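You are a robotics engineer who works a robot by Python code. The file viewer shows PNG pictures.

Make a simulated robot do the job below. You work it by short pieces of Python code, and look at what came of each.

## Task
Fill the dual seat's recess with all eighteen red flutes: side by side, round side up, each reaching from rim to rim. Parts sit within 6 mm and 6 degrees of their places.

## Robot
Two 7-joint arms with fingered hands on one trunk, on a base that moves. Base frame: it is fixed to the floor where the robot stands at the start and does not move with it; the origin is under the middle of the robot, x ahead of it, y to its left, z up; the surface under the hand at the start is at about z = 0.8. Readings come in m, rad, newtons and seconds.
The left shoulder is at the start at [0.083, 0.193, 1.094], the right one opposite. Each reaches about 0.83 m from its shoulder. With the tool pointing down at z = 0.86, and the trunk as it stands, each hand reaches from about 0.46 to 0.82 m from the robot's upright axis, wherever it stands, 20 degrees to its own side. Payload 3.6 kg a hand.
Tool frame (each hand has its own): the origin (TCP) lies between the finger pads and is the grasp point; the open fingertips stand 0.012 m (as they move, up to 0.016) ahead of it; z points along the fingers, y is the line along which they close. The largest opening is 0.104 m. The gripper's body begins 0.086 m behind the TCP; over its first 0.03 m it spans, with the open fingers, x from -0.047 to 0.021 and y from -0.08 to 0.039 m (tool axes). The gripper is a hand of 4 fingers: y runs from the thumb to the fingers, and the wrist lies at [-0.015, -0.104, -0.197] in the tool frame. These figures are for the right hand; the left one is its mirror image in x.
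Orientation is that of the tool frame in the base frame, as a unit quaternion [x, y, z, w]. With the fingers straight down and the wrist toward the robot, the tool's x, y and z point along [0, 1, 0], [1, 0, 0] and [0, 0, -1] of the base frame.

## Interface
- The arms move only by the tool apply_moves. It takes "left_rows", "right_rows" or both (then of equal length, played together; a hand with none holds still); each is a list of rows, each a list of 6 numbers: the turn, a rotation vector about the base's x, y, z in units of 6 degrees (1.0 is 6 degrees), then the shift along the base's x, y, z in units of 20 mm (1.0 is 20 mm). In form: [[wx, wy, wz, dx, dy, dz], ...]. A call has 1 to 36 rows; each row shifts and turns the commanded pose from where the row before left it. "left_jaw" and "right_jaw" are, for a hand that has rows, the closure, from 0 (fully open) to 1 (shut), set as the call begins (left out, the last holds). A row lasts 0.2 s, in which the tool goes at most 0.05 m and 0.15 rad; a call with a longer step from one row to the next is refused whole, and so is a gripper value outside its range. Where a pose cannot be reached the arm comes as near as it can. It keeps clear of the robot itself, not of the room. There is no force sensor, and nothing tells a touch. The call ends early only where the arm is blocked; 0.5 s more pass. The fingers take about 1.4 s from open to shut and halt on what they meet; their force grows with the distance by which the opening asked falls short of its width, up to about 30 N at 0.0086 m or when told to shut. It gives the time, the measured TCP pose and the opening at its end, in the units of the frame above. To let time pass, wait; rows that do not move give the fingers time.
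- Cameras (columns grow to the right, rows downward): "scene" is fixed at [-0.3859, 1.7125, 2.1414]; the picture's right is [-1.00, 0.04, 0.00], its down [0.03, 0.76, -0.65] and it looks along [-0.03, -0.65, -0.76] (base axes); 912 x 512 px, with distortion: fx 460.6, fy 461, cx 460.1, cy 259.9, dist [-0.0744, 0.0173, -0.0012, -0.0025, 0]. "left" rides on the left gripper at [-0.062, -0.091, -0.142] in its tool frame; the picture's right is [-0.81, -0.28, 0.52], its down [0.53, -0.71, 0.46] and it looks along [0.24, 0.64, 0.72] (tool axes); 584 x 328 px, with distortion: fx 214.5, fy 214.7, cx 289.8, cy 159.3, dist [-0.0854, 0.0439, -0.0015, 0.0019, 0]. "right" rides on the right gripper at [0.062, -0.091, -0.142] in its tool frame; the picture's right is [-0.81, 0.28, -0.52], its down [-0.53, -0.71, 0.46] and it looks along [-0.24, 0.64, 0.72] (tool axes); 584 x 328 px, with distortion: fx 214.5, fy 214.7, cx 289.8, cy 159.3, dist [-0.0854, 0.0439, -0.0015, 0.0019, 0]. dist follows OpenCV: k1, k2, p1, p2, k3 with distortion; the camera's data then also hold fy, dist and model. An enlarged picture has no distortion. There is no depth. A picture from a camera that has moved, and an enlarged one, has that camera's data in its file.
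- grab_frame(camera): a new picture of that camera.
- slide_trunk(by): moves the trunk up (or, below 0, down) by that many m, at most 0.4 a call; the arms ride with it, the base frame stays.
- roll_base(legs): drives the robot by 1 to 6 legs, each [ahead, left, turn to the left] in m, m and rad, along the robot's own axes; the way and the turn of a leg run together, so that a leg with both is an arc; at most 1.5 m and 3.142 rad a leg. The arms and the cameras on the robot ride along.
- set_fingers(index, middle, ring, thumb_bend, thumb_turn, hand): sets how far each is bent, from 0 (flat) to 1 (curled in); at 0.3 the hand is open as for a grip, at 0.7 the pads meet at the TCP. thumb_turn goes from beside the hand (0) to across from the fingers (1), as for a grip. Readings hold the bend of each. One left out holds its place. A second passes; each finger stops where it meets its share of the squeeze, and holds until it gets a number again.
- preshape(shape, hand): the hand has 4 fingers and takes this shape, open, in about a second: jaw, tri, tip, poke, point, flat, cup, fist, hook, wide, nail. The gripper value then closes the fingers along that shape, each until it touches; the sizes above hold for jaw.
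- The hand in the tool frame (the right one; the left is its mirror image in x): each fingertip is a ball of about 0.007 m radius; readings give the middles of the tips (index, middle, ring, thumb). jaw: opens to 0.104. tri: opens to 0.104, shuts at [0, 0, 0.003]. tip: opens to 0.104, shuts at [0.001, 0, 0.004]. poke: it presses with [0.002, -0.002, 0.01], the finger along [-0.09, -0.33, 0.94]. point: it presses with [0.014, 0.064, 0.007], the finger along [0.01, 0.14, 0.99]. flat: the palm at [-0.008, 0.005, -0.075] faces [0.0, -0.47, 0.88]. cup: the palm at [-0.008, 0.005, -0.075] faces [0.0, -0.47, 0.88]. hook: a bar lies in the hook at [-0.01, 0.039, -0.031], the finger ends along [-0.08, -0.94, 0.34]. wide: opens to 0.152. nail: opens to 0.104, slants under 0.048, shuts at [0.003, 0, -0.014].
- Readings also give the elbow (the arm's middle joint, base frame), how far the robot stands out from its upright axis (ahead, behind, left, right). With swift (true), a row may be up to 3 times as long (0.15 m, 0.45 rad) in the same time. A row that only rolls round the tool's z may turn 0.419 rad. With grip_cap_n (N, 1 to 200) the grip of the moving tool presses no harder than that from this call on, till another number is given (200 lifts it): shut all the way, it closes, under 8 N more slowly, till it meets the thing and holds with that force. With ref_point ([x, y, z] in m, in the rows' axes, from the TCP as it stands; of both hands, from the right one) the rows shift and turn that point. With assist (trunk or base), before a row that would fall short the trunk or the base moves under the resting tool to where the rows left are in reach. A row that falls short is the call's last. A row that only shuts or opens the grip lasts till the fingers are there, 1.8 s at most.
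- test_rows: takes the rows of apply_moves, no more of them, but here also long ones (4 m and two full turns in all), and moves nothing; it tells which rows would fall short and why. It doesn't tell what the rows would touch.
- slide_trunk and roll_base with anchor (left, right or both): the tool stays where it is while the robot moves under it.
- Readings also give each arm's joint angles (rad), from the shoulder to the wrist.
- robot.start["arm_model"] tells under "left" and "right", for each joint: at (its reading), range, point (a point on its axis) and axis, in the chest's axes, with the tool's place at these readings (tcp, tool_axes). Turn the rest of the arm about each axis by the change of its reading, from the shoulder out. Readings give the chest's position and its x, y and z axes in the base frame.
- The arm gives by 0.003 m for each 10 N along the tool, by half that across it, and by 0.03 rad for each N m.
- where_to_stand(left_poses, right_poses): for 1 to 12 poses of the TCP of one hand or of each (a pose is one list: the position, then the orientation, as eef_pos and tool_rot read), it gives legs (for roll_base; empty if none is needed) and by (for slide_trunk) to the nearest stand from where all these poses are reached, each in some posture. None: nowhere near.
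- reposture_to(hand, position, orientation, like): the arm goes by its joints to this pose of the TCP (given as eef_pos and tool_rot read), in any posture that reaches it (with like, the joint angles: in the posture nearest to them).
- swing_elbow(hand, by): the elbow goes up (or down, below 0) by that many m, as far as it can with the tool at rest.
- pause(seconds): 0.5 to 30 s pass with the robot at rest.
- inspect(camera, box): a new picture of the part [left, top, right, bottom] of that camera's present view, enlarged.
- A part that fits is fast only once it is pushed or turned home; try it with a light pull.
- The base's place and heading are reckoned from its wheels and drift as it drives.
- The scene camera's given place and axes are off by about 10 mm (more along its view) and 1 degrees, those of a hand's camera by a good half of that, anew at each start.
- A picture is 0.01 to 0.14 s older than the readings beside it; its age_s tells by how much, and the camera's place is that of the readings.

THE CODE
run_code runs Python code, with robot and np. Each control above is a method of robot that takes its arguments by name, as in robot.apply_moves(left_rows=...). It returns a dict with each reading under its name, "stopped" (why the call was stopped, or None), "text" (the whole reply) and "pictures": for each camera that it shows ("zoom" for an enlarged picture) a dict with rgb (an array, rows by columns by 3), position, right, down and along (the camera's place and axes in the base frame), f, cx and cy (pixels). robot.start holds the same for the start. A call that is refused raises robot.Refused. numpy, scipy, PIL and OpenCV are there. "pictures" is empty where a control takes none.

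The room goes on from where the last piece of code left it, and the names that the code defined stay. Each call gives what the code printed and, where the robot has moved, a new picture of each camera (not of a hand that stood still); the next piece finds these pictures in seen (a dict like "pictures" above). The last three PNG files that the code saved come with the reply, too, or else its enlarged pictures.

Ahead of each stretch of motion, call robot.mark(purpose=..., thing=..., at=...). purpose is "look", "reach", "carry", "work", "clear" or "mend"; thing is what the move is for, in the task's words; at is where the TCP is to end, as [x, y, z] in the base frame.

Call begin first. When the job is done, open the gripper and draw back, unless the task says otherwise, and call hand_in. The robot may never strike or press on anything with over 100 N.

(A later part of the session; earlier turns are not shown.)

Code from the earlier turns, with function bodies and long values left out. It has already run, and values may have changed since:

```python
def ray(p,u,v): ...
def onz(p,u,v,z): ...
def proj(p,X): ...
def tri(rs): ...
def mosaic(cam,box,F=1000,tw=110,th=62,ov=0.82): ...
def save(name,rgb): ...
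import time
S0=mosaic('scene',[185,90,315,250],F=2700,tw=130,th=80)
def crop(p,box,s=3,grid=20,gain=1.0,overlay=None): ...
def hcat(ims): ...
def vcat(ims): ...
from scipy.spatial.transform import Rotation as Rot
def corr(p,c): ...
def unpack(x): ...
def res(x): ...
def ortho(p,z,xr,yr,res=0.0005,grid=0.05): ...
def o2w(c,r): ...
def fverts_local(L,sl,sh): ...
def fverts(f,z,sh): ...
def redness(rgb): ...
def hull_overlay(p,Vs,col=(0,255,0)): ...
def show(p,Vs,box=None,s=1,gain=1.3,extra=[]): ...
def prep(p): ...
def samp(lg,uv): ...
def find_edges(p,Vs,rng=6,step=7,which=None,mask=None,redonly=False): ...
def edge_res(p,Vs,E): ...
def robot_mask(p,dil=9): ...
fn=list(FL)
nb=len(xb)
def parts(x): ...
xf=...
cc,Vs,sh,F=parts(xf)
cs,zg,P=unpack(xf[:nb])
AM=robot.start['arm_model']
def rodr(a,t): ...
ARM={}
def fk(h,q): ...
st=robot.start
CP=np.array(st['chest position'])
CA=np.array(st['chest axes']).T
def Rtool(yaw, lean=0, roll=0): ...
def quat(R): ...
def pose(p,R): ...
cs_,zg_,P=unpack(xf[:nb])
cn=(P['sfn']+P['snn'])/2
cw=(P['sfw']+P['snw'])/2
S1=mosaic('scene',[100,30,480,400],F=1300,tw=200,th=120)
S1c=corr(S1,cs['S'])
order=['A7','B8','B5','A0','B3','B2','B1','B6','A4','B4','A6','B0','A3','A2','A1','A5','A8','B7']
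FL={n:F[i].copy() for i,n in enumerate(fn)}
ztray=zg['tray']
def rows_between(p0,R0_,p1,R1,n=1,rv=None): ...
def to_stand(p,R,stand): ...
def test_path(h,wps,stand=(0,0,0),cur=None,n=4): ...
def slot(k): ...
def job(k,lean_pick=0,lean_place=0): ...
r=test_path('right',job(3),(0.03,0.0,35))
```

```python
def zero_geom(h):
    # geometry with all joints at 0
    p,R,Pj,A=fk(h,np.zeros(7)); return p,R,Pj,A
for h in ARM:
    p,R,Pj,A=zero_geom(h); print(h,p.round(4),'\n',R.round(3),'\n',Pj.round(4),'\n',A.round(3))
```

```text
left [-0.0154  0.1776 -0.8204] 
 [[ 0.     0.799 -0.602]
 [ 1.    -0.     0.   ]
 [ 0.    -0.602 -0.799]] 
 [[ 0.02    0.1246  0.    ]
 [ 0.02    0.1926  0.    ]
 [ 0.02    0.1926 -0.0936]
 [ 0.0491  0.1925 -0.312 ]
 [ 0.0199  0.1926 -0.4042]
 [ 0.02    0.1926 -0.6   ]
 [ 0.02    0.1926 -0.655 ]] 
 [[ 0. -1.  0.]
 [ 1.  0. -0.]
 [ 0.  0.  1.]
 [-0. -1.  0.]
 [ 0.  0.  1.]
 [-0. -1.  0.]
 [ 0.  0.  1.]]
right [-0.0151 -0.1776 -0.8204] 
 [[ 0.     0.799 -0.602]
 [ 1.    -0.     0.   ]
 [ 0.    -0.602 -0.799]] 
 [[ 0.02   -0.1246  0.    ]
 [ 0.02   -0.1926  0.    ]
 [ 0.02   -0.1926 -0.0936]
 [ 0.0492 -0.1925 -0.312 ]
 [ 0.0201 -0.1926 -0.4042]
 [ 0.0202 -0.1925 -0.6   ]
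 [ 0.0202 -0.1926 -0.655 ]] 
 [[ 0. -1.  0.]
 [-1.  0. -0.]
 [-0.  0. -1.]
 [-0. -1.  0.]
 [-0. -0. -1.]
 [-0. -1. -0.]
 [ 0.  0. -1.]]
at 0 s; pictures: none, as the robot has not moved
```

```python
Rz0=np.array([[0,.7987,-.6018],[1,0,0],[0,-.6018,-.7987]])
e0=np.array([.029,0,-.312]);w0=np.array([0,0,-.6])
q4s=np.linspace(0.2,2.513,200)
wq=e0+Rot.from_euler('y',-q4s[:,None]).apply(w0-e0); dq=np.linalg.norm(wq,axis=1)
PSI=np.linspace(-np.pi,np.pi,72,endpoint=False)
def ik_all(h,p,R):
    # p,R in robot frame; returns q (n,7), elbow (n,3) in robot frame
    sg=1 if h=='left' else -1
    pc=CA.T@(p-CP);Rc=CA.T@R
    Rw=Rc@Rz0.T
    W=pc-Rw@np.array([-.0353,-.015*sg,-.2204]); S=np.array([.02,.1926*sg,0])
    d=np.linalg.norm(W-S)
    if d>dq[0] or d<dq[-1]: return None,None
    q4=np.interp(-d,-dq,q4s); R4=Rot.from_euler('y',-q4); wl=e0+R4.apply(w0-e0)
    a=wl/np.linalg.norm(wl);b=(W-S)/d; ax=np.cross(a,b); Ra=Rot.from_rotvec(ax/np.linalg.norm(ax)*np.arccos(np.clip(a@b,-1,1)))
    Rs=Rot.from_rotvec(PSI[:,None]*b)*Ra
    E1=Rs.as_euler('YXZ'); E2=((Rs*R4).inv()*Rot.from_matrix(Rw)).as_euler('ZYZ')
    el=(S+Rs.apply(e0))@CA.T+CP
    wrap=lambda x:(x+np.pi)%(2*np.pi)-np.pi
    Q=[];EL=[]
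    for A1 in (E1,np.stack([E1[:,0]+np.pi,np.pi-E1[:,1],E1[:,2]+np.pi],1)):
        for A2 in (E2,np.stack([E2[:,0]+np.pi,-E2[:,1],E2[:,2]+np.pi],1)):
            Q.append(wrap(np.stack([-A1[:,0],sg*A1[:,1],sg*A1[:,2],np.full(len(PSI),q4),sg*A2[:,0],-A2[:,1],sg*A2[:,2]],1)));EL.append(el)
    return np.vstack(Q),np.vstack(EL)
def margin(h,p,R,stand=(0,0,0),full=False):
    p,R=to_stand(p,R,stand)
    Q,EL=ik_all(h,p,R)
    if Q is None: return (-1,None,None) if full else -1
    rg=ARM[h]['rng'].copy(); rg[3,0]=0.35
    m=np.minimum(Q-rg[:,0],rg[:,1]-Q).min(1)
    m=np.minimum(m,(EL[:,2]-0.96)*8)
    m=np.where(Q[:,5]<0.3,m,-1)
    i=m.argmax()
    return (m[i],Q[i],EL[i]) if full else m[i]
import warnings; warnings.filterwarnings('ignore')
for h in ARM: print(margin(h,np.array(st[h+'_eef_pos']),Rot.from_quat(st[h+'_tool_rot']).as_matrix(),full=True),st[h+'_joint angles'])
def jobm(h,k,stand,leans=(0,)):
    a=max(min(margin(h,*job(k,l,0)[i],stand) for i in (0,1)) for l in leans)
    b=max(min(margin(h,*job(k,0,l)[i],stand) for i in (3,4)) for l in leans)
    return a,b
t0=time.time()
stands=[(x,y,a) for x in (-0.05,0.0,0.05,0.1) for y in np.arange(-0.3,0.31,0.075) for a in (-45,-30,-15,0,15,30,45)]
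TAB={}
for h in ('right','left'):
    for k in range(18):
        TAB[h,k]=np.array([min(jobm(h,k,s_)) for s_ in stands]); i=TAB[h,k].argmax()
        print(h,k,order[k],'+' if FL[order[k]][4]>0 else '-',np.round(stands[i],3),TAB[h,k][i].round(2),(TAB[h,k]>0.05).sum())
print(time.time()-t0)
```

```text
(np.float64(0.38632159857233894), array([ 2.5807384 ,  0.63592901, -1.42955426,  1.65293756,  1.40339743,
       -1.60053777,  1.00178845]), array([0.32453531, 0.3547059 , 1.21059608])) [2.15, 0.449, -0.784, 1.649, 0.976, -2.011, 0.831]
(np.float64(0.4046446777199475), array([ 1.53090485,  1.50159001, -0.3665832 ,  2.10862532,  1.48530676,
       -1.55623775,  0.56142067]), array([ 0.12478887, -0.50323435,  1.09776966])) [0.906, 2.077, -0.11, 2.11, 1.806, -0.953, 0.517]
right 0 A7 + [ 0.1    0.225 45.   ] 0.26 32
right 1 B8 + [-0.05   0.075 30.   ] 0.2 12
right 2 B5 + [-0.05  0.   45.  ] 0.19 10
right 3 A0 - [ 0.    -0.075 45.   ] 0.86 67
right 4 B3 - [ 0.  0. 30.] 0.72 51
right 5 B2 - [ 0.05  -0.075 30.   ] 0.79 45
right 6 B1 - [ 0.1   -0.075 30.   ] 0.76 32
right 7 B6 - [ 0.     0.075 15.   ] 0.75 78
right 8 A4 + [-0.05   0.075 15.   ] 0.32 68
right 9 B4 + [ 0.     0.075 15.   ] 0.27 34
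right 10 A6 - [ 0.    0.15 15.  ] 0.71 129
right 11 B0 + [ 0.    -0.075 30.   ] 0.26 20
right 12 A3 + [-0.05  0.15 45.  ] 0.39 89
right 13 A2 + [-0.05  0.15 45.  ] 0.42 88
right 14 A1 + [-0.05   0.075 45.   ] 0.37 77
right 15 A5 - [  0.1     0.075 -15.   ] 0.64 135
right 16 A8 - [  0.1    0.15 -15.  ] 0.53 103
right 17 B7 + [ 0.    0.15 30.  ] 0.45 101
left 0 A7 + [ -0.05   -0.075 -15.   ] 0.5 71
left 1 B8 + [ -0.05  -0.15 -30.  ] 0.39 22
left 2 B5 + [  0.1    -0.225 -15.   ] 0.36 23
left 3 A0 - [  0.   -0.3 -45. ] 0.84 59
left 4 B3 - [ -0.05  -0.3  -30.  ] 0.69 37
left 5 B2 - [ -0.05  -0.3  -45.  ] 0.65 27
left 6 B1 - [  0.   -0.3 -45. ] 0.65 18
left 7 B6 - [ -0.05   -0.225 -30.   ] 0.55 44
left 8 A4 + [ -0.05  -0.15 -15.  ] 0.62 87
left 9 B4 + [ -0.05   -0.225 -30.   ] 0.59 42
left 10 A6 - [ -0.05  -0.15 -45.  ] 0.46 81
left 11 B0 + [  0.1  -0.3 -15. ] 0.6 22
left 12 A3 + [ -0.05   -0.225 -15.   ] 0.67 82
left 13 A2 + [ 0.  -0.3  0. ] 0.69 77
left 14 A1 + [  0.   -0.3 -15. ] 0.71 63
left 15 A5 - [ -0.05   -0.225 -45.   ] 0.49 72
left 16 A8 - [ -0.05  -0.15 -45.  ] 0.35 63
left 17 B7 + [ -0.05  -0.3  -15.  ] 0.53 57
112.6507523059845
at 0 s; pictures: none, as the robot has not moved
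```

```python
SA=np.array(stands)
for h in ('right','left'):
    T=np.array([TAB[h,k] for k in range(18)])
    for lo,hi in ((0,18),(0,3),(3,18),(7,18)):
        sc=T[lo:hi].min(0); 
        for i in np.argsort(-sc)[:3]: print(h,(lo,hi),SA[i].round(3),T[:,i].round(2).tolist())
```

```text
right (0, 18) [ 0.05  0.   45.  ] [0.06, 0.1, 0.06, 0.57, 0.52, 0.49, 0.09, 0.44, -0.03, -0.05, 0.24, -0.05, -0.01, 0.01, 0.05, 0.38, 0.21, 0.21]
right (0, 18) [ 0.1    0.075 30.   ] [-0.03, -0.01, 0.02, 0.42, 0.38, 0.34, 0.05, 0.3, -0.01, -0.03, 0.26, -0.05, -0.07, -0.06, -0.03, 0.39, 0.26, 0.17]
right (0, 18) [ 0.1    0.075 15.   ] [-0.23, -0.12, -0.05, 0.65, 0.6, 0.57, -0.04, 0.51, 0.08, 0.08, 0.25, 0.08, 0.08, 0.09, 0.09, 0.39, 0.2, 0.2]
right (0, 3) [ 0.  0. 45.] [0.16, 0.16, 0.15, 0.73, 0.63, 0.23, -1.0, 0.53, 0.06, 0.05, 0.38, -1.0, 0.11, 0.15, 0.19, 0.46, 0.31, 0.35]
right (0, 3) [ 0.     0.075 30.   ] [0.14, 0.17, 0.18, 0.74, 0.19, -1.0, -1.0, 0.63, 0.12, 0.12, 0.53, -1.0, 0.19, 0.18, 0.23, 0.55, 0.46, 0.35]
right (0, 3) [-0.05  0.   45.  ] [0.12, 0.18, 0.19, 0.65, 0.19, -1.0, -1.0, 0.58, 0.18, 0.19, 0.49, -1.0, 0.24, 0.27, 0.29, 0.53, 0.44, 0.4]
right (3, 18) [ 0.    -0.075 45.   ] [-1.0, -1.0, 0.06, 0.86, 0.58, 0.68, 0.19, 0.51, 0.15, 0.14, 0.21, 0.13, 0.13, 0.14, 0.17, 0.37, 0.09, 0.28]
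right (3, 18) [ 0.05  0.   30.  ] [-1.0, -0.06, 0.05, 0.81, 0.69, 0.71, 0.26, 0.54, 0.11, 0.11, 0.19, 0.09, 0.08, 0.09, 0.11, 0.34, 0.11, 0.22]
right (3, 18) [ 0.    -0.075 30.   ] [-1.0, -1.0, -1.0, 0.62, 0.7, 0.72, 0.2, 0.55, 0.24, 0.27, 0.22, 0.26, 0.26, 0.27, 0.28, 0.39, 0.06, 0.26]
right (7, 18) [ 0.05  0.   15.  ] [-1.0, -1.0, -1.0, 0.49, 0.57, 0.65, 0.04, 0.71, 0.17, 0.2, 0.24, 0.23, 0.22, 0.23, 0.24, 0.4, 0.11, 0.28]
right (7, 18) [ 0.    -0.075 45.   ] [-1.0, -1.0, 0.06, 0.86, 0.58, 0.68, 0.19, 0.51, 0.15, 0.14, 0.21, 0.13, 0.13, 0.14, 0.17, 0.37, 0.09, 0.28]
right (7, 18) [ 0.05  0.   30.  ] [-1.0, -0.06, 0.05, 0.81, 0.69, 0.71, 0.26, 0.54, 0.11, 0.11, 0.19, 0.09, 0.08, 0.09, 0.11, 0.34, 0.11, 0.22]
left (0, 18) [  0.1    -0.075 -45.   ] [0.11, 0.23, 0.24, 0.09, 0.06, 0.03, 0.02, 0.01, 0.32, 0.28, 0.05, 0.19, 0.16, 0.14, 0.12, 0.11, 0.12, 0.14]
left (0, 18) [  0.1   -0.15 -30.  ] [0.07, 0.24, 0.23, 0.24, 0.2, 0.17, 0.15, 0.14, 0.37, 0.43, 0.12, 0.34, 0.31, 0.28, 0.26, 0.01, 0.02, 0.26]
left (0, 18) [  0.1    -0.225 -15.   ] [0.04, 0.2, 0.36, 0.44, 0.4, 0.37, 0.14, 0.33, 0.41, 0.45, 0.15, 0.48, 0.48, 0.49, 0.47, 0.0, -0.02, 0.37]
left (0, 3) [  0.    -0.15 -30.  ] [0.3, 0.37, 0.36, 0.54, 0.28, -1.0, -1.0, 0.38, 0.47, 0.48, 0.25, -1.0, 0.52, 0.57, 0.63, 0.11, 0.09, 0.47]
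left (0, 3) [  0.     -0.075 -45.   ] [0.27, 0.29, 0.29, 0.39, 0.28, -1.0, -1.0, 0.37, 0.4, 0.45, 0.33, -1.0, 0.47, 0.48, 0.48, 0.18, 0.16, 0.44]
left (0, 3) [  0.05   -0.075 -45.   ] [0.2, 0.24, 0.29, 0.23, 0.21, 0.19, -1.0, 0.18, 0.35, 0.4, 0.24, 0.16, 0.32, 0.3, 0.3, 0.11, 0.07, 0.32]
left (3, 18) [  0.05  -0.15 -45.  ] [-1.0, 0.18, 0.25, 0.44, 0.39, 0.36, 0.33, 0.31, 0.33, 0.4, 0.16, 0.42, 0.42, 0.42, 0.44, 0.23, 0.12, 0.36]
left (3, 18) [  0.05  -0.3  -15.  ] [-1.0, -1.0, -1.0, 0.71, 0.61, 0.58, 0.19, 0.46, 0.46, 0.55, 0.21, 0.36, 0.55, 0.59, 0.66, 0.23, 0.09, 0.42]
left (3, 18) [  0.05   -0.225 -30.   ] [-1.0, 0.25, 0.33, 0.6, 0.55, 0.51, 0.38, 0.44, 0.37, 0.4, 0.16, 0.47, 0.46, 0.5, 0.51, 0.17, 0.09, 0.4]
left (7, 18) [  0.    -0.15 -45.  ] [0.1, 0.23, 0.29, 0.58, 0.55, 0.49, -1.0, 0.46, 0.37, 0.41, 0.3, 0.14, 0.46, 0.46, 0.48, 0.31, 0.22, 0.38]
left (7, 18) [ 0.1 -0.3  0. ] [-1.0, 0.08, 0.26, 0.5, 0.35, 0.26, -1.0, 0.3, 0.49, 0.34, 0.26, 0.24, 0.55, 0.61, 0.64, 0.14, 0.12, 0.32]
left (7, 18) [  0.05  -0.15 -45.  ] [-1.0, 0.18, 0.25, 0.44, 0.39, 0.36, 0.33, 0.31, 0.33, 0.4, 0.16, 0.42, 0.42, 0.42, 0.44, 0.23, 0.12, 0.36]
at 0 s; pictures: none, as the robot has not moved
```

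```python
def shoulder(stand,h='left'):
    sg=1 if h=='left' else -1
    return np.array([stand[0],stand[1],0])+Rot.from_euler('z',stand[2],degrees=True).apply([0.083,0.193*sg,1.094])
WR=np.array([0.015,-0.104,-0.197])
def yaw_of(R): return np.degrees(np.arctan2(R[1,1],R[0,1]))
def arc(p0,y0,p1,y1,stand,n=8,rmin=0.40,lean=0):
    S=shoulder(stand); out=[]
    w0_=p0+Rtool(y0,lean)@WR-S; w1=p1+Rtool(y1,lean)@WR-S
    r0=np.hypot(*w0_[:2]); r1=np.hypot(*w1[:2]); a0=np.arctan2(w0_[1],w0_[0]); a1=np.arctan2(w1[1],w1[0])
    rm=(r0+r1)/2; rs=np.hypot(*((w0_+w1)/2)[:2]); dip=max(0,rm-max(rs,rmin))
    for t in np.arange(1,n+1)/n:
        r=r0+(r1-r0)*t-dip*4*t*(1-t); a=a0+(a1-a0)*t; R=Rtool(y0+(y1-y0)*t,lean)
        out.append((S+[r*np.cos(a),r*np.sin(a),w0_[2]+(w1[2]-w0_[2])*t]-R@WR,R))
    return out
up=np.array([0,0,1.])
def cyc(k,stand):
    f=FL[order[k]]; a=np.array([f[0],f[1],ztray+.014]); b=slot(k)
    y0=np.degrees(f[2]); y1=-67.7 if f[4]>0 else 112.3
    return [(a+.09*up,Rtool(y0)),(a,Rtool(y0)),(a+.11*up,Rtool(y0))]+arc(a+.11*up,y0,b+.06*up,y1,stand,6)+[(b,Rtool(y1))]
import re
def short(r): 
    t=r['text'].split('\n')[0]; return 'ok' if t.startswith('every') else t[28:150]
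for stand in [(0.03,-0.13,-42)]:
    for k in range(18):
        print(stand,k,np.round(jobm('left',k,stand),2),short(test_path('left',cyc(k,stand),stand,n=3)))
```

```text
(0.03, -0.13, -42) 0 [0.12 0.26] ok
(0.03, -0.13, -42) 1 [0.42 0.31] ok
(0.03, -0.13, -42) 2 [0.5  0.31] ok
(0.03, -0.13, -42) 3 [0.59 0.42] ok
(0.03, -0.13, -42) 4 [0.58 0.39] ok
(0.03, -0.13, -42) 5 [0.49 0.36] ok
(0.03, -0.13, -42) 6 [-1.    0.34] row 3, 4, 5, 6, 7, 8, 9 (row 3: the arm is stretched; short by 0.009 m and 0.035 rad; another posture of the arm reaches t
(0.03, -0.13, -42) 7 [0.46 0.33] row 20, 21, 22, 23, 24, 25, 26, 27, 28, 29, 30 (row 20: joint 1, 6 at its end (1 is at the shoulder); short by 0.035 m and
(0.03, -0.13, -42) 8 [0.42 0.42] ok
(0.03, -0.13, -42) 9 [0.53 0.42] ok
(0.03, -0.13, -42) 10 [0.3  0.36] row 18, 19, 20, 21, 22, 23, 24, 25, 26, 27, 28, 29, 30 (row 18: joint 1, 6 at its end (1 is at the shoulder); short by 0.0
(0.03, -0.13, -42) 11 [0.26 0.44] ok
(0.03, -0.13, -42) 12 [0.45 0.46] ok
(0.03, -0.13, -42) 13 [0.48 0.48] ok
(0.03, -0.13, -42) 14 [0.55 0.46] ok
(0.03, -0.13, -42) 15 [0.35 0.19] row 22, 23, 24, 25, 26, 27, 28, 29, 30 (row 22: joint 1, 6 at its end (1 is at the shoulder); short by 0.014 m and 0.087 r
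(0.03, -0.13, -42) 16 [0.26 0.15] row 24, 25, 26, 27, 28, 29, 30 (row 24: joint 1, 6, 7 at its end (1 is at the shoulder); short by 0.01 m and 0.052 rad; an
(0.03, -0.13, -42) 17 [0.38 0.46] ok
at 0 s; pictures: scene
```

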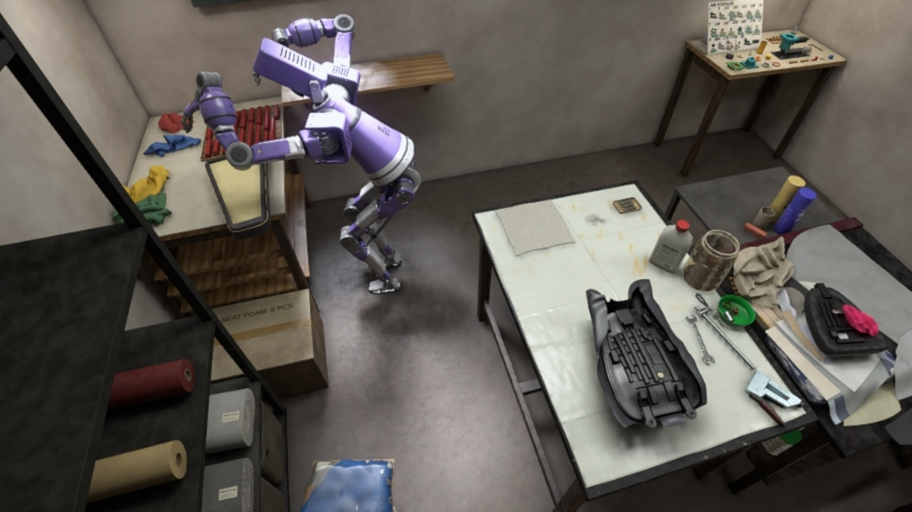

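```python
def cyc(k,stand,lean=None):
    f=FL[order[k]]; a=np.array([f[0],f[1],ztray+.014]); b=slot(k)
    y0=np.degrees(f[2]); y1=-67.7 if f[4]>0 else 112.3
    if lean is None: lean=0 if f[4]>0 else -12
    R=Rtool(y0,lean)
    return [(a+.08*up,R),(a,R),(a+.10*up,R)]+arc(a+.10*up,y0,b+.05*up,y1,stand,6,lean=lean)+[(b,Rtool(y1,lean))]
for stand in [(0.02,-0.13,-42),(0.02,-0.15,-35),(0.0,-0.12,-45)]:
    for k in range(18):
        w=cyc(k,stand)
        print(stand,k,np.round([margin('left',*w[i],stand) for i in (0,1,-2,-1)],2),short(test_path('left',w,stand,n=3))[:100])
```

```text
(0.02, -0.13, -42) 0 [0.14 0.17 0.27 0.27] ok
(0.02, -0.13, -42) 1 [0.45 0.48 0.35 0.32] ok
(0.02, -0.13, -42) 2 [0.53 0.57 0.34 0.34] ok
(0.02, -0.13, -42) 3 [0.76 0.85 0.29 0.3 ] ok
(0.02, -0.13, -42) 4 [0.69 0.77 0.26 0.27] ok
(0.02, -0.13, -42) 5 [0.73 0.71 0.23 0.24] ok
(0.02, -0.13, -42) 6 [0.32 0.24 0.22 0.22] ok
(0.02, -0.13, -42) 7 [0.55 0.59 0.21 0.22] ok
(0.02, -0.13, -42) 8 [0.45 0.5  0.44 0.43] ok
(0.02, -0.13, -42) 9 [0.54 0.62 0.46 0.43] ok
(0.02, -0.13, -42) 10 [0.2  0.24 0.23 0.24] row 19, 20, 21, 22, 23, 24, 25, 26, 27, 28, 29, 30 (row 19: joint 1, 6 at its end (1 is at the shoul
(0.02, -0.13, -42) 11 [0.2  0.1  0.48 0.44] ok
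(0.02, -0.13, -42) 12 [0.46 0.58 0.48 0.46] ok
(0.02, -0.13, -42) 13 [0.5  0.63 0.48 0.49] ok
(0.02, -0.13, -42) 14 [0.59 0.7  0.5  0.5 ] ok
(0.02, -0.13, -42) 15 [0.35 0.39 0.09 0.15] row 23, 24, 25, 26, 27, 28, 29, 30 (row 23: joint 1, 6 at its end (1 is at the shoulder); short by 0
(0.02, -0.13, -42) 16 [0.13 0.17 0.07 0.1 ] row 22, 23, 24, 25, 26, 27, 28, 29, 30 (row 22: joint 6, 7 at its end (1 is at the shoulder); short 
(0.02, -0.13, -42) 17 [0.42 0.49 0.5  0.5 ] ok
(0.02, -0.15, -35) 0 [0.18 0.21 0.36 0.34] ok
(0.02, -0.15, -35) 1 [0.46 0.45 0.36 0.36] ok
(0.02, -0.15, -35) 2 [0.54 0.58 0.35 0.34] ok
(0.02, -0.15, -35) 3 [0.78 0.83 0.32 0.33] ok
(0.02, -0.15, -35) 4 [0.72 0.8  0.29 0.3 ] ok
(0.02, -0.15, -35) 5 [0.66 0.62 0.27 0.27] ok
(0.02, -0.15, -35) 6 [ 0.13 -0.05  0.25  0.26] ok
(0.02, -0.15, -35) 7 [0.56 0.61 0.25 0.25] row 22, 23, 24, 25, 26, 27, 28, 29, 30 (row 22: joint 6 at its end (1 is at the shoulder); short by 
(0.02, -0.15, -35) 8 [0.43 0.54 0.45 0.49] ok
(0.02, -0.15, -35) 9 [0.58 0.63 0.46 0.5 ] ok
(0.02, -0.15, -35) 10 [0.24 0.28 0.23 0.29] row 21, 22, 23, 24, 25, 26, 27, 28, 29, 30 (row 21: joint 1, 6 at its end (1 is at the shoulder); sh
(0.02, -0.15, -35) 11 [-1.   -1.    0.55  0.53] row 4, 5, 6, 7 (row 4: the arm is stretched; short by 0.018 m and 0.0 rad; another posture of the ar
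(0.02, -0.15, -35) 12 [0.52 0.6  0.57 0.53] ok
(0.02, -0.15, -35) 13 [0.56 0.65 0.55 0.53] ok
(0.02, -0.15, -35) 14 [0.62 0.72 0.54 0.54] ok
(0.02, -0.15, -35) 15 [0.39 0.43 0.04 0.06] row 25, 26, 27, 28, 29, 30 (row 25: joint 6, 7 at its end (1 is at the shoulder); short by 0.014 m a
(0.02, -0.15, -35) 16 [0.17 0.21 0.   0.05] row 23, 24, 25, 26, 27, 28, 29, 30 (row 23: joint 6, 7 at its end (1 is at the shoulder); short by 0
(0.02, -0.15, -35) 17 [0.44 0.51 0.54 0.55] ok
(0.0, -0.12, -45) 0 [0.18 0.21 0.22 0.25] ok
(0.0, -0.12, -45) 1 [0.46 0.49 0.32 0.3 ] ok
(0.0, -0.12, -45) 2 [0.54 0.59 0.36 0.35] ok
(0.0, -0.12, -45) 3 [0.78 0.86 0.34 0.35] ok
(0.0, -0.12, -45) 4 [0.7  0.8  0.31 0.31] ok
(0.0, -0.12, -45) 5 [0.65 0.61 0.28 0.29] ok
(0.0, -0.12, -45) 6 [ 0.1  -1.    0.27  0.28] ok
(0.0, -0.12, -45) 7 [0.56 0.61 0.26 0.27] ok
(0.0, -0.12, -45) 8 [0.47 0.54 0.41 0.47] ok
(0.0, -0.12, -45) 9 [0.55 0.64 0.46 0.47] ok
(0.0, -0.12, -45) 10 [0.25 0.28 0.29 0.3 ] row 18, 19, 20, 21, 22, 23, 24, 25, 26, 27, 28, 29, 30 (row 18: joint 6 at its end (1 is at the shou
(0.0, -0.12, -45) 11 [-1.   -1.    0.51  0.47] row 3, 4, 5, 6, 7, 8, 9 (row 3: the arm is stretched; short by 0.004 m and 0.0 rad; another posture 
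(0.0, -0.12, -45) 12 [0.5  0.59 0.51 0.47] ok
(0.0, -0.12, -45) 13 [0.52 0.65 0.52 0.47] ok
(0.0, -0.12, -45) 14 [0.61 0.72 0.51 0.47] ok
(0.0, -0.12, -45) 15 [0.4  0.44 0.14 0.21] row 22, 23, 24, 25, 26, 27, 28, 29, 30 (row 22: joint 1, 6 at its end (1 is at the shoulder); short 
(0.0, -0.12, -45) 16 [0.17 0.21 0.14 0.15] row 23, 24, 25, 26, 27, 28, 29, 30 (row 23: joint 6, 7 at its end (1 is at the shoulder); short by 0
(0.0, -0.12, -45) 17 [0.43 0.5  0.56 0.57] ok
at 0 s; pictures: scene
```

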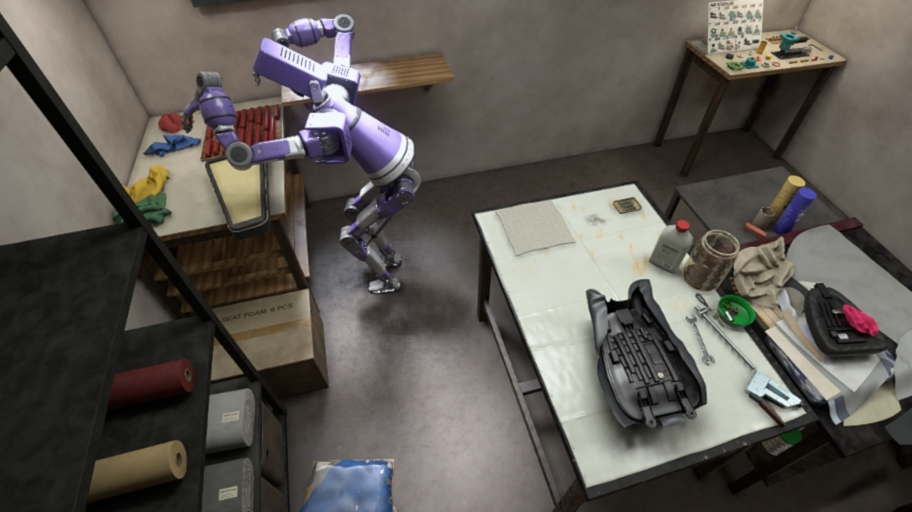

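```python
def cyc(k,stand,flip=False,lean=0):
    f=FL[order[k]]; a=np.array([f[0],f[1],ztray+.014]); b=slot(k)
    y0=np.degrees(f[2]); y1=-67.7 if f[4]>0 else 112.3
    if flip: y0-=180;y1-=180
    R=Rtool(y0,lean)
    pre=[(slot(10)+.06*up,Rtool(-67.7))] if flip else []
    return pre+[(a+.08*up,R),(a,R),(a+.10*up,R)]+arc(a+.10*up,y0,b+.05*up,y1,stand,6,lean=lean)+[(b,Rtool(y1,lean))]
stand=(0.025,-0.13,-43)
for k in range(18):
    w=cyc(k,stand,flip=k in (10,15,16))
    print(stand,k,np.round([margin('left',*w[i],stand) for i in (-10,-9,-2,-1)],2),short(test_path('left',w,stand,n=3))[:100])
for p_,y_ in [((0.33,-0.27,1.02),55),((0.33,-0.25,1.02),70),((0.30,-0.30,1.02),60)]:
    print(p_,y_,margin('right',np.array(p_),Rtool(y_),full=True),short(test_path('right',[(np.array(p_),Rtool(y_))],n=8)))
```

```text
(0.025, -0.13, -43) 0 [0.11 0.15 0.24 0.25] ok
(0.025, -0.13, -43) 1 [0.44 0.48 0.32 0.29] ok
(0.025, -0.13, -43) 2 [0.53 0.57 0.32 0.31] ok
(0.025, -0.13, -43) 3 [0.61 0.75 0.44 0.44] ok
(0.025, -0.13, -43) 4 [0.62 0.68 0.4  0.41] ok
(0.025, -0.13, -43) 5 [0.54 0.49 0.38 0.38] ok
(0.025, -0.13, -43) 6 [-1.   -1.    0.36  0.36] row 3, 4, 5, 6, 7, 8, 9 (row 3: the arm is stretched; short by 0.009 m and 0.017 rad; another postur
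(0.025, -0.13, -43) 7 [0.49 0.52 0.35 0.35] row 20, 21, 22, 23, 24, 25, 26, 27, 28, 29, 30 (row 20: joint 1, 6 at its end (1 is at the shoulder)
(0.025, -0.13, -43) 8 [0.46 0.47 0.42 0.46] ok
(0.025, -0.13, -43) 9 [0.52 0.6  0.43 0.46] ok
(0.025, -0.13, -43) 10 [0.45 0.55 0.46 0.47] ok
(0.025, -0.13, -43) 11 [0.31 0.25 0.47 0.48] ok
(0.025, -0.13, -43) 12 [0.47 0.57 0.49 0.49] ok
(0.025, -0.13, -43) 13 [0.5  0.63 0.5  0.49] ok
(0.025, -0.13, -43) 14 [0.56 0.7  0.48 0.48] ok
(0.025, -0.13, -43) 15 [0.38 0.48 0.47 0.47] ok
(0.025, -0.13, -43) 16 [0.54 0.66 0.47 0.47] ok
(0.025, -0.13, -43) 17 [0.42 0.48 0.48 0.48] ok
(0.33, -0.27, 1.02) 55 (np.float64(0.18079111630596456), array([-0.69773505,  1.41504593,  1.80347604,  2.33247888,  2.09458506,
       -1.35411004, -0.26971235]), array([ 0.06149683, -0.50530066,  1.09449264])) ok
(0.33, -0.25, 1.02) 70 (np.float64(0.22863590545160184), array([ 0.14463668,  1.49887651,  0.95606593,  2.28463409,  2.17009238,
       -1.42309676, -0.44332537]), array([ 0.09877674, -0.50559582,  1.08822318])) ok
(0.3, -0.3, 1.02) 60 (np.float64(0.21048878023508655), array([-0.8222621 ,  1.28289855,  1.9237123 ,  2.30278122,  2.2182304 ,
       -1.41847676, -0.4992808 ]), array([ 0.01978901, -0.49958568,  1.09323763])) ok
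at 0 s; pictures: scene
```

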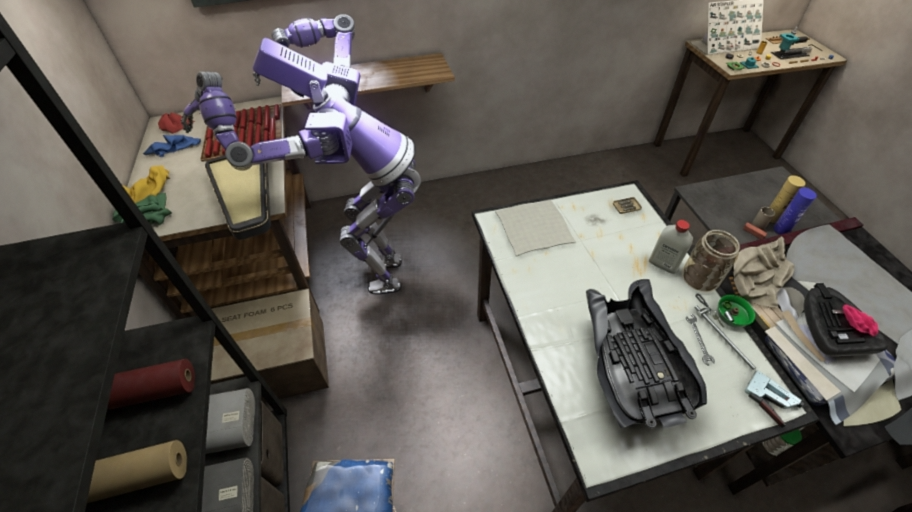

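```python
R0b=mosaic('right',[200,200,440,328],F=900)
save('a.png',crop(R0b,[0,0,R0b['rgb'].shape[1],R0b['rgb'].shape[0]],1.2,grid=50))
save('b.png',crop(S0,[560,0,875,220],4,grid=20))
```

```text
at 0 s; pictures: a.png, b.png
```

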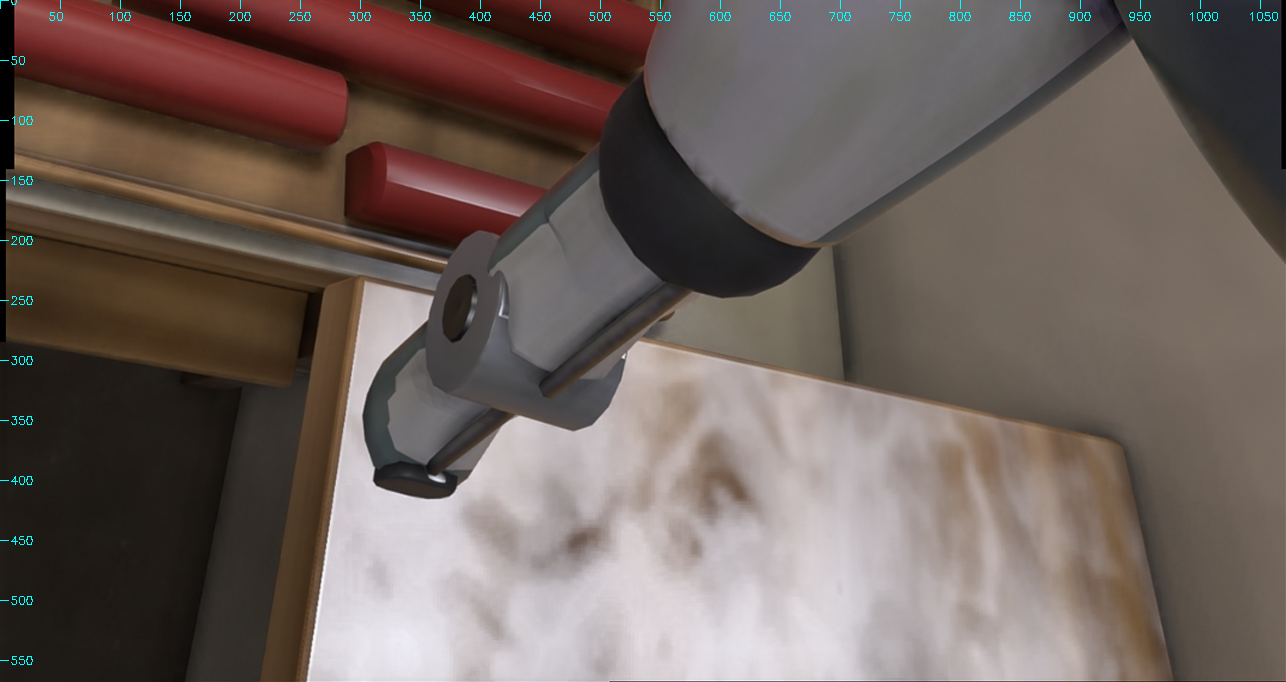

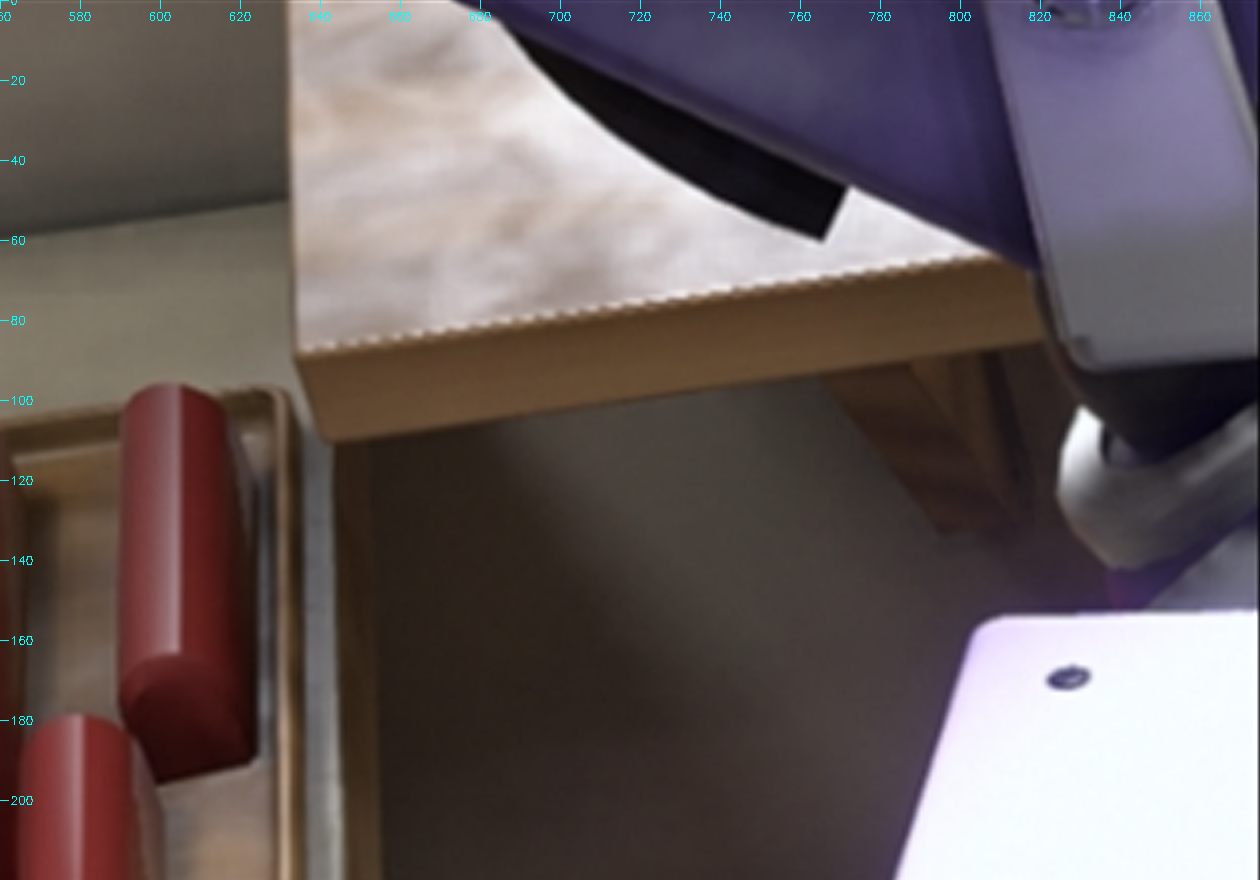

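```python
Ru=Rot.from_euler('z',12.1,degrees=True).as_matrix()
uv_=lambda X:(np.array(X)@Ru).round(4)
R0bc=corr(R0b,cs['R'])
X,e=tri([ray(R0bc,299,231),ray(cc['S'],633.5,88)]); print('shelf top corner',uv_(X),e)
X2,e=tri([ray(R0bc,271,239),ray(cc['S'],642,110)]); print('shelf bot corner',uv_(X2),e)
print('back',uv_(onz(R0bc,936,368,X[2])))
for z in (0.815,0.82,0.825):
    print(z,'tray corners',uv_(onz(cc['R'],425,890,z)),uv_(onz(cc['R'],848,262,z)),uv_(onz(cc['L'],656,520,z)),uv_(onz(cc['S'],143,423,z)),uv_(onz(cc['S'],630,99,z)))
for n in order: print(n,uv_([FL[n][0],FL[n][1],0])[:2])
```

```text
shelf top corner [ 0.3364 -0.4782  0.9276] [4.190586793067976e-05, 4.190586793068176e-05]
shelf bot corner [ 0.3362 -0.4784  0.907 ] [0.0005865194883111583, 0.0005865194883111567]
back [ 0.3392 -0.7753  0.9276]
0.815 tray corners [ 0.3731 -0.2676  0.815 ] [ 0.7523 -0.2656  0.815 ] [ 0.7506 -0.2682  0.815 ] [ 0.7528 -0.2709  0.815 ] [ 0.3724 -0.6668  0.815 ]
0.82 tray corners [ 0.3719 -0.2689  0.82  ] [ 0.746  -0.2669  0.82  ] [ 0.7476 -0.2659  0.82  ] [ 0.7499 -0.2633  0.82  ] [ 0.3709 -0.6576  0.82  ]
0.825 tray corners [ 0.3707 -0.2702  0.825 ] [ 0.7396 -0.2683  0.825 ] [ 0.7446 -0.2636  0.825 ] [ 0.747  -0.2557  0.825 ] [ 0.3695 -0.6485  0.825 ]
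A7 [ 0.4415 -0.3416]
B8 [ 0.3913 -0.5785]
B5 [ 0.5214 -0.5811]
A0 [ 0.7183 -0.3441]
B3 [ 0.5977 -0.5616]
B2 [ 0.6415 -0.563 ]
B1 [ 0.6831 -0.5832]
B6 [ 0.4816 -0.5641]
A4 [ 0.5614 -0.3683]
B4 [ 0.5616 -0.5577]
A6 [ 0.4816 -0.375 ]
B0 [ 0.7279 -0.5128]
A3 [ 0.6014 -0.3816]
A2 [ 0.6365 -0.3758]
A1 [ 0.6813 -0.3882]
A5 [ 0.5215 -0.3916]
A8 [ 0.4108 -0.3956]
B7 [ 0.4416 -0.5309]
at 0 s; pictures: none, as the robot has not moved
```

```python
from scipy.spatial.transform import Slerp
from scipy.ndimage import gaussian_filter1d
LAST=dict(robot.start)
def rd(h='left',r=None):
    r=r or LAST
    return np.array(r[h+'_eef_pos']),Rot.from_quat(r[h+'_tool_rot']).as_matrix()
def plan(p0,R0_,wps,v=0.035,w=0.13,round_=0.0,n=None,ramp=2.0,vz=None):
    Ps=[np.array(p0)]+[np.array(a) for a,b in wps]; Rs=[R0_]+[b for a,b in wps]
    cost=[max(np.linalg.norm(Ps[i+1]-Ps[i])/(v[i] if np.ndim(v) else v),Rot.from_matrix(Rs[i+1]@Rs[i].T).magnitude()/w,1e-3) for i in range(len(wps))]
    T=np.r_[0,np.cumsum(cost)]; tot=T[-1]
    N=n or max(1,int(np.ceil(tot+min(ramp,tot))))
    # trapezoid speed profile
    tt=(np.arange(N*20)+.5)/20; rp=max(1e-3,min(ramp,N/2)); sp=np.minimum(1,np.minimum(tt,N-tt)/rp); S_=np.r_[0,np.cumsum(sp)]; S_=S_/S_[-1]*tot
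    S_=S_.clip(0,tot)
    Pd=np.stack([np.interp(S_,T,np.array(Ps)[:,i]) for i in range(3)],1)
    if round_>0:
        pad=int(round_*20*4); ext=np.vstack([2*Pd[0]-Pd[min(pad,len(Pd)-1):0:-1],Pd,2*Pd[-1]-Pd[-2:-min(pad,len(Pd)-1)-2:-1]]); m=min(pad,len(Pd)-1)
        sm=gaussian_filter1d(ext,round_*20,axis=0,mode='nearest')[m:m+len(Pd)]; sm[0]=Pd[0];sm[-1]=Pd[-1];Pd=sm
    Pn=Pd[::20]; Rn=Slerp(T,Rot.from_matrix(np.array(Rs)))(S_[::20])
    rows=np.hstack([np.degrees((Rn[1:]*Rn[:-1].inv()).as_rotvec())/6,np.diff(Pn,axis=0)/0.02])
    return rows.tolist()
def report(r,h='left'):
    p,R=rd(h,r)
    print('t',r['time'],'stopped',r['stopped'],h,p.round(4),'yaw %.2f'%yaw_of(R),'z',R[:,2].round(3),'open',r[h+'_opening'],'q',r[h+'_joint angles'],'chest',r['chest position'])
def go(wps,h='left',jaw=None,cap=None,start=None,test=True,**kw):
    global LAST
    p0,R0_=start or rd(h)
    rows=plan(p0,R0_,wps,**kw)
    if test:
        t=robot.test_rows(**{h+'_rows':rows[:36]})
        if not t['text'].startswith('every'): print('NOT MOVED',t['text']); return None
    for i in range(0,len(rows),36):
        a={h+'_rows':rows[i:i+36]}
        if jaw is not None and i==0: a[h+'_jaw']=float(jaw)
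        if cap is not None and i==0: a['grip_cap_n']=cap
        r=robot.apply_moves(**a); LAST=r
        if r['stopped']: break
    report(r,h); p,R=rd(h,r)
    print('  err mm',((p-wps[-1][0])*1000).round(1),'deg',np.degrees(Rot.from_matrix(R@wps[-1][1].T).as_rotvec()).round(2),'rows',len(rows))
    return r
stand=(0.025,-0.13,-43)
f=FL['A7']
pL,RL=to_stand([f[0],f[1],0.96],Rtool(12.1),stand); print(pL,yaw_of(RL))
rowsL=plan(*rd('left'),[(pL,RL)],n=12); rowsR=plan(*rd('right'),[(np.array([0.33,-0.27,1.05]),Rtool(62))],n=12)
print(np.abs(rowsL).max(0),np.abs(rowsR).max(0))
t=robot.test_rows(left_rows=rowsL,right_rows=rowsR);print(t['text'])
```

```text
[0.42583304 0.24469881 0.96      ] 55.1
[5.95485075e-04 1.89440023e-03 9.18333017e-01 7.19834807e-01
 6.60494027e-01 8.17500000e-01] [0.         0.         1.03333333 0.551      0.447      0.0055    ]
every row is in reach
left fingertips at the last pose, as now bent (base frame): [[0.465, 0.289, 0.957], [0.451, 0.3, 0.956], [0.438, 0.31, 0.96], [0.393, 0.197, 0.958]]
right fingertips at the last pose, as now bent (base frame): [[0.352, -0.216, 1.047], [0.368, -0.223, 1.046], [0.383, -0.231, 1.05], [0.303, -0.322, 1.048]]
at 0 s; pictures: scene
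```

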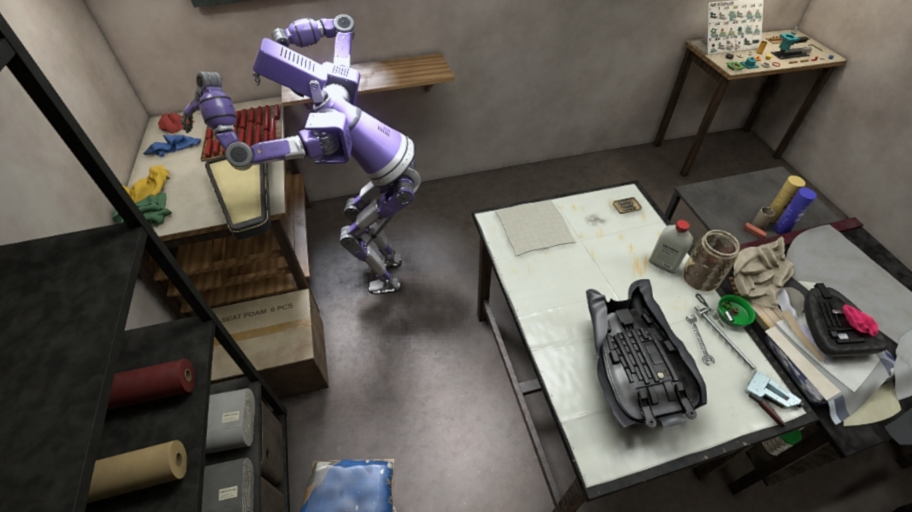

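```python
robot.mark(purpose='reach',thing='shortest red flute',at=[float(a) for a in pL])
r=robot.apply_moves(left_rows=rowsL,right_rows=rowsR,left_jaw=0.735); LAST=r
print(r['text'])
```

```text
time: 2.9
left_eef_pos: [0.4272, 0.2471, 0.9575]
left_tool_rot: [0.299, 0.954, -0.002, 0.0]
left_opening: 0.0265
left_shape: jaw
left_bend: [0.6, 0.59, 0.59, 0.6, 1.0]
left_fingertips: [[-0.006, 0.0199, 0.0044], [0.0104, 0.0207, 0.0034], [0.0271, 0.0216, -0.0003], [0.0, -0.0223, 0.0035]]
left_joint angles: [2.382, 1.025, -1.593, 2.372, 1.274, -2.019, 2.183]
left_elbow: [0.266, 0.445, 1.1388]
right_eef_pos: [0.331, -0.2706, 1.0501]
right_tool_rot: [0.244, 0.97, -0.002, -0.002]
right_opening: 0.1036
right_shape: jaw
right_bend: [0.3, 0.3, 0.3, 0.3, 0.97]
right_fingertips: [[0.0061, 0.0583, 0.0027], [-0.0116, 0.0585, 0.0038], [-0.0275, 0.0591, 0.0], [0.0004, -0.0592, 0.002]]
right_joint angles: [1.428, 1.81, -0.38, 2.239, 2.313, -1.272, -0.497]
right_elbow: [0.0496, -0.4993, 1.1582]
left joints allow a turn about the tool's z of: [4.887, -0.873]
right joints allow a turn about the tool's z of: [0.873, -1.92]
trunk travel left (down, up): [-0.325, 0.211]
robot x, y, heading: [0.0006, -0.0012, -0.003]
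stands out: [0.467, 0.279, 0.506, 0.571]
chest position: [0.0656, -0.0001, 1.1072]
chest axes: [[0.8399, 0.0, -0.5428], [0.0, 1.0, 0.0], [0.5428, 0.0, 0.8399]]
at 3 s; pictures: scene, right, left
```

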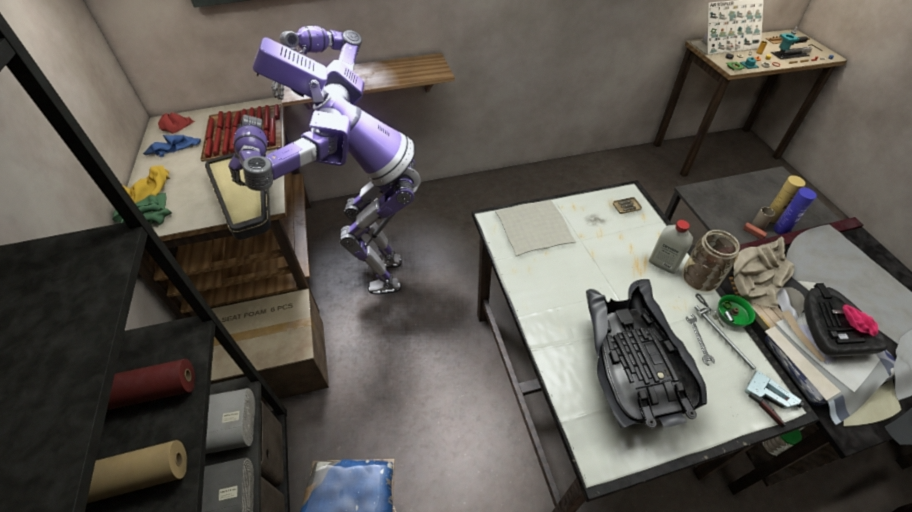

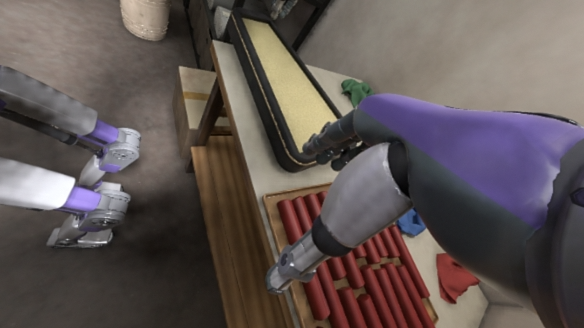

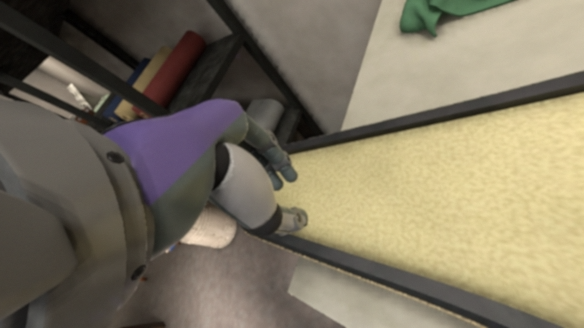

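```python
L1=mosaic('left',[200,0,584,328],F=900); L1['rd']=dict(LAST)
R1=mosaic('right',[190,0,500,328],F=900); R1['rd']=dict(LAST)
S2=mosaic('scene',[185,90,315,250],F=2700,tw=130,th=80)
save('a.png',L1['rgb']);save('b.png',R1['rgb']);save('c.png',S2['rgb'])
```

```text
at 3 s; pictures: a.png, b.png, c.png
```

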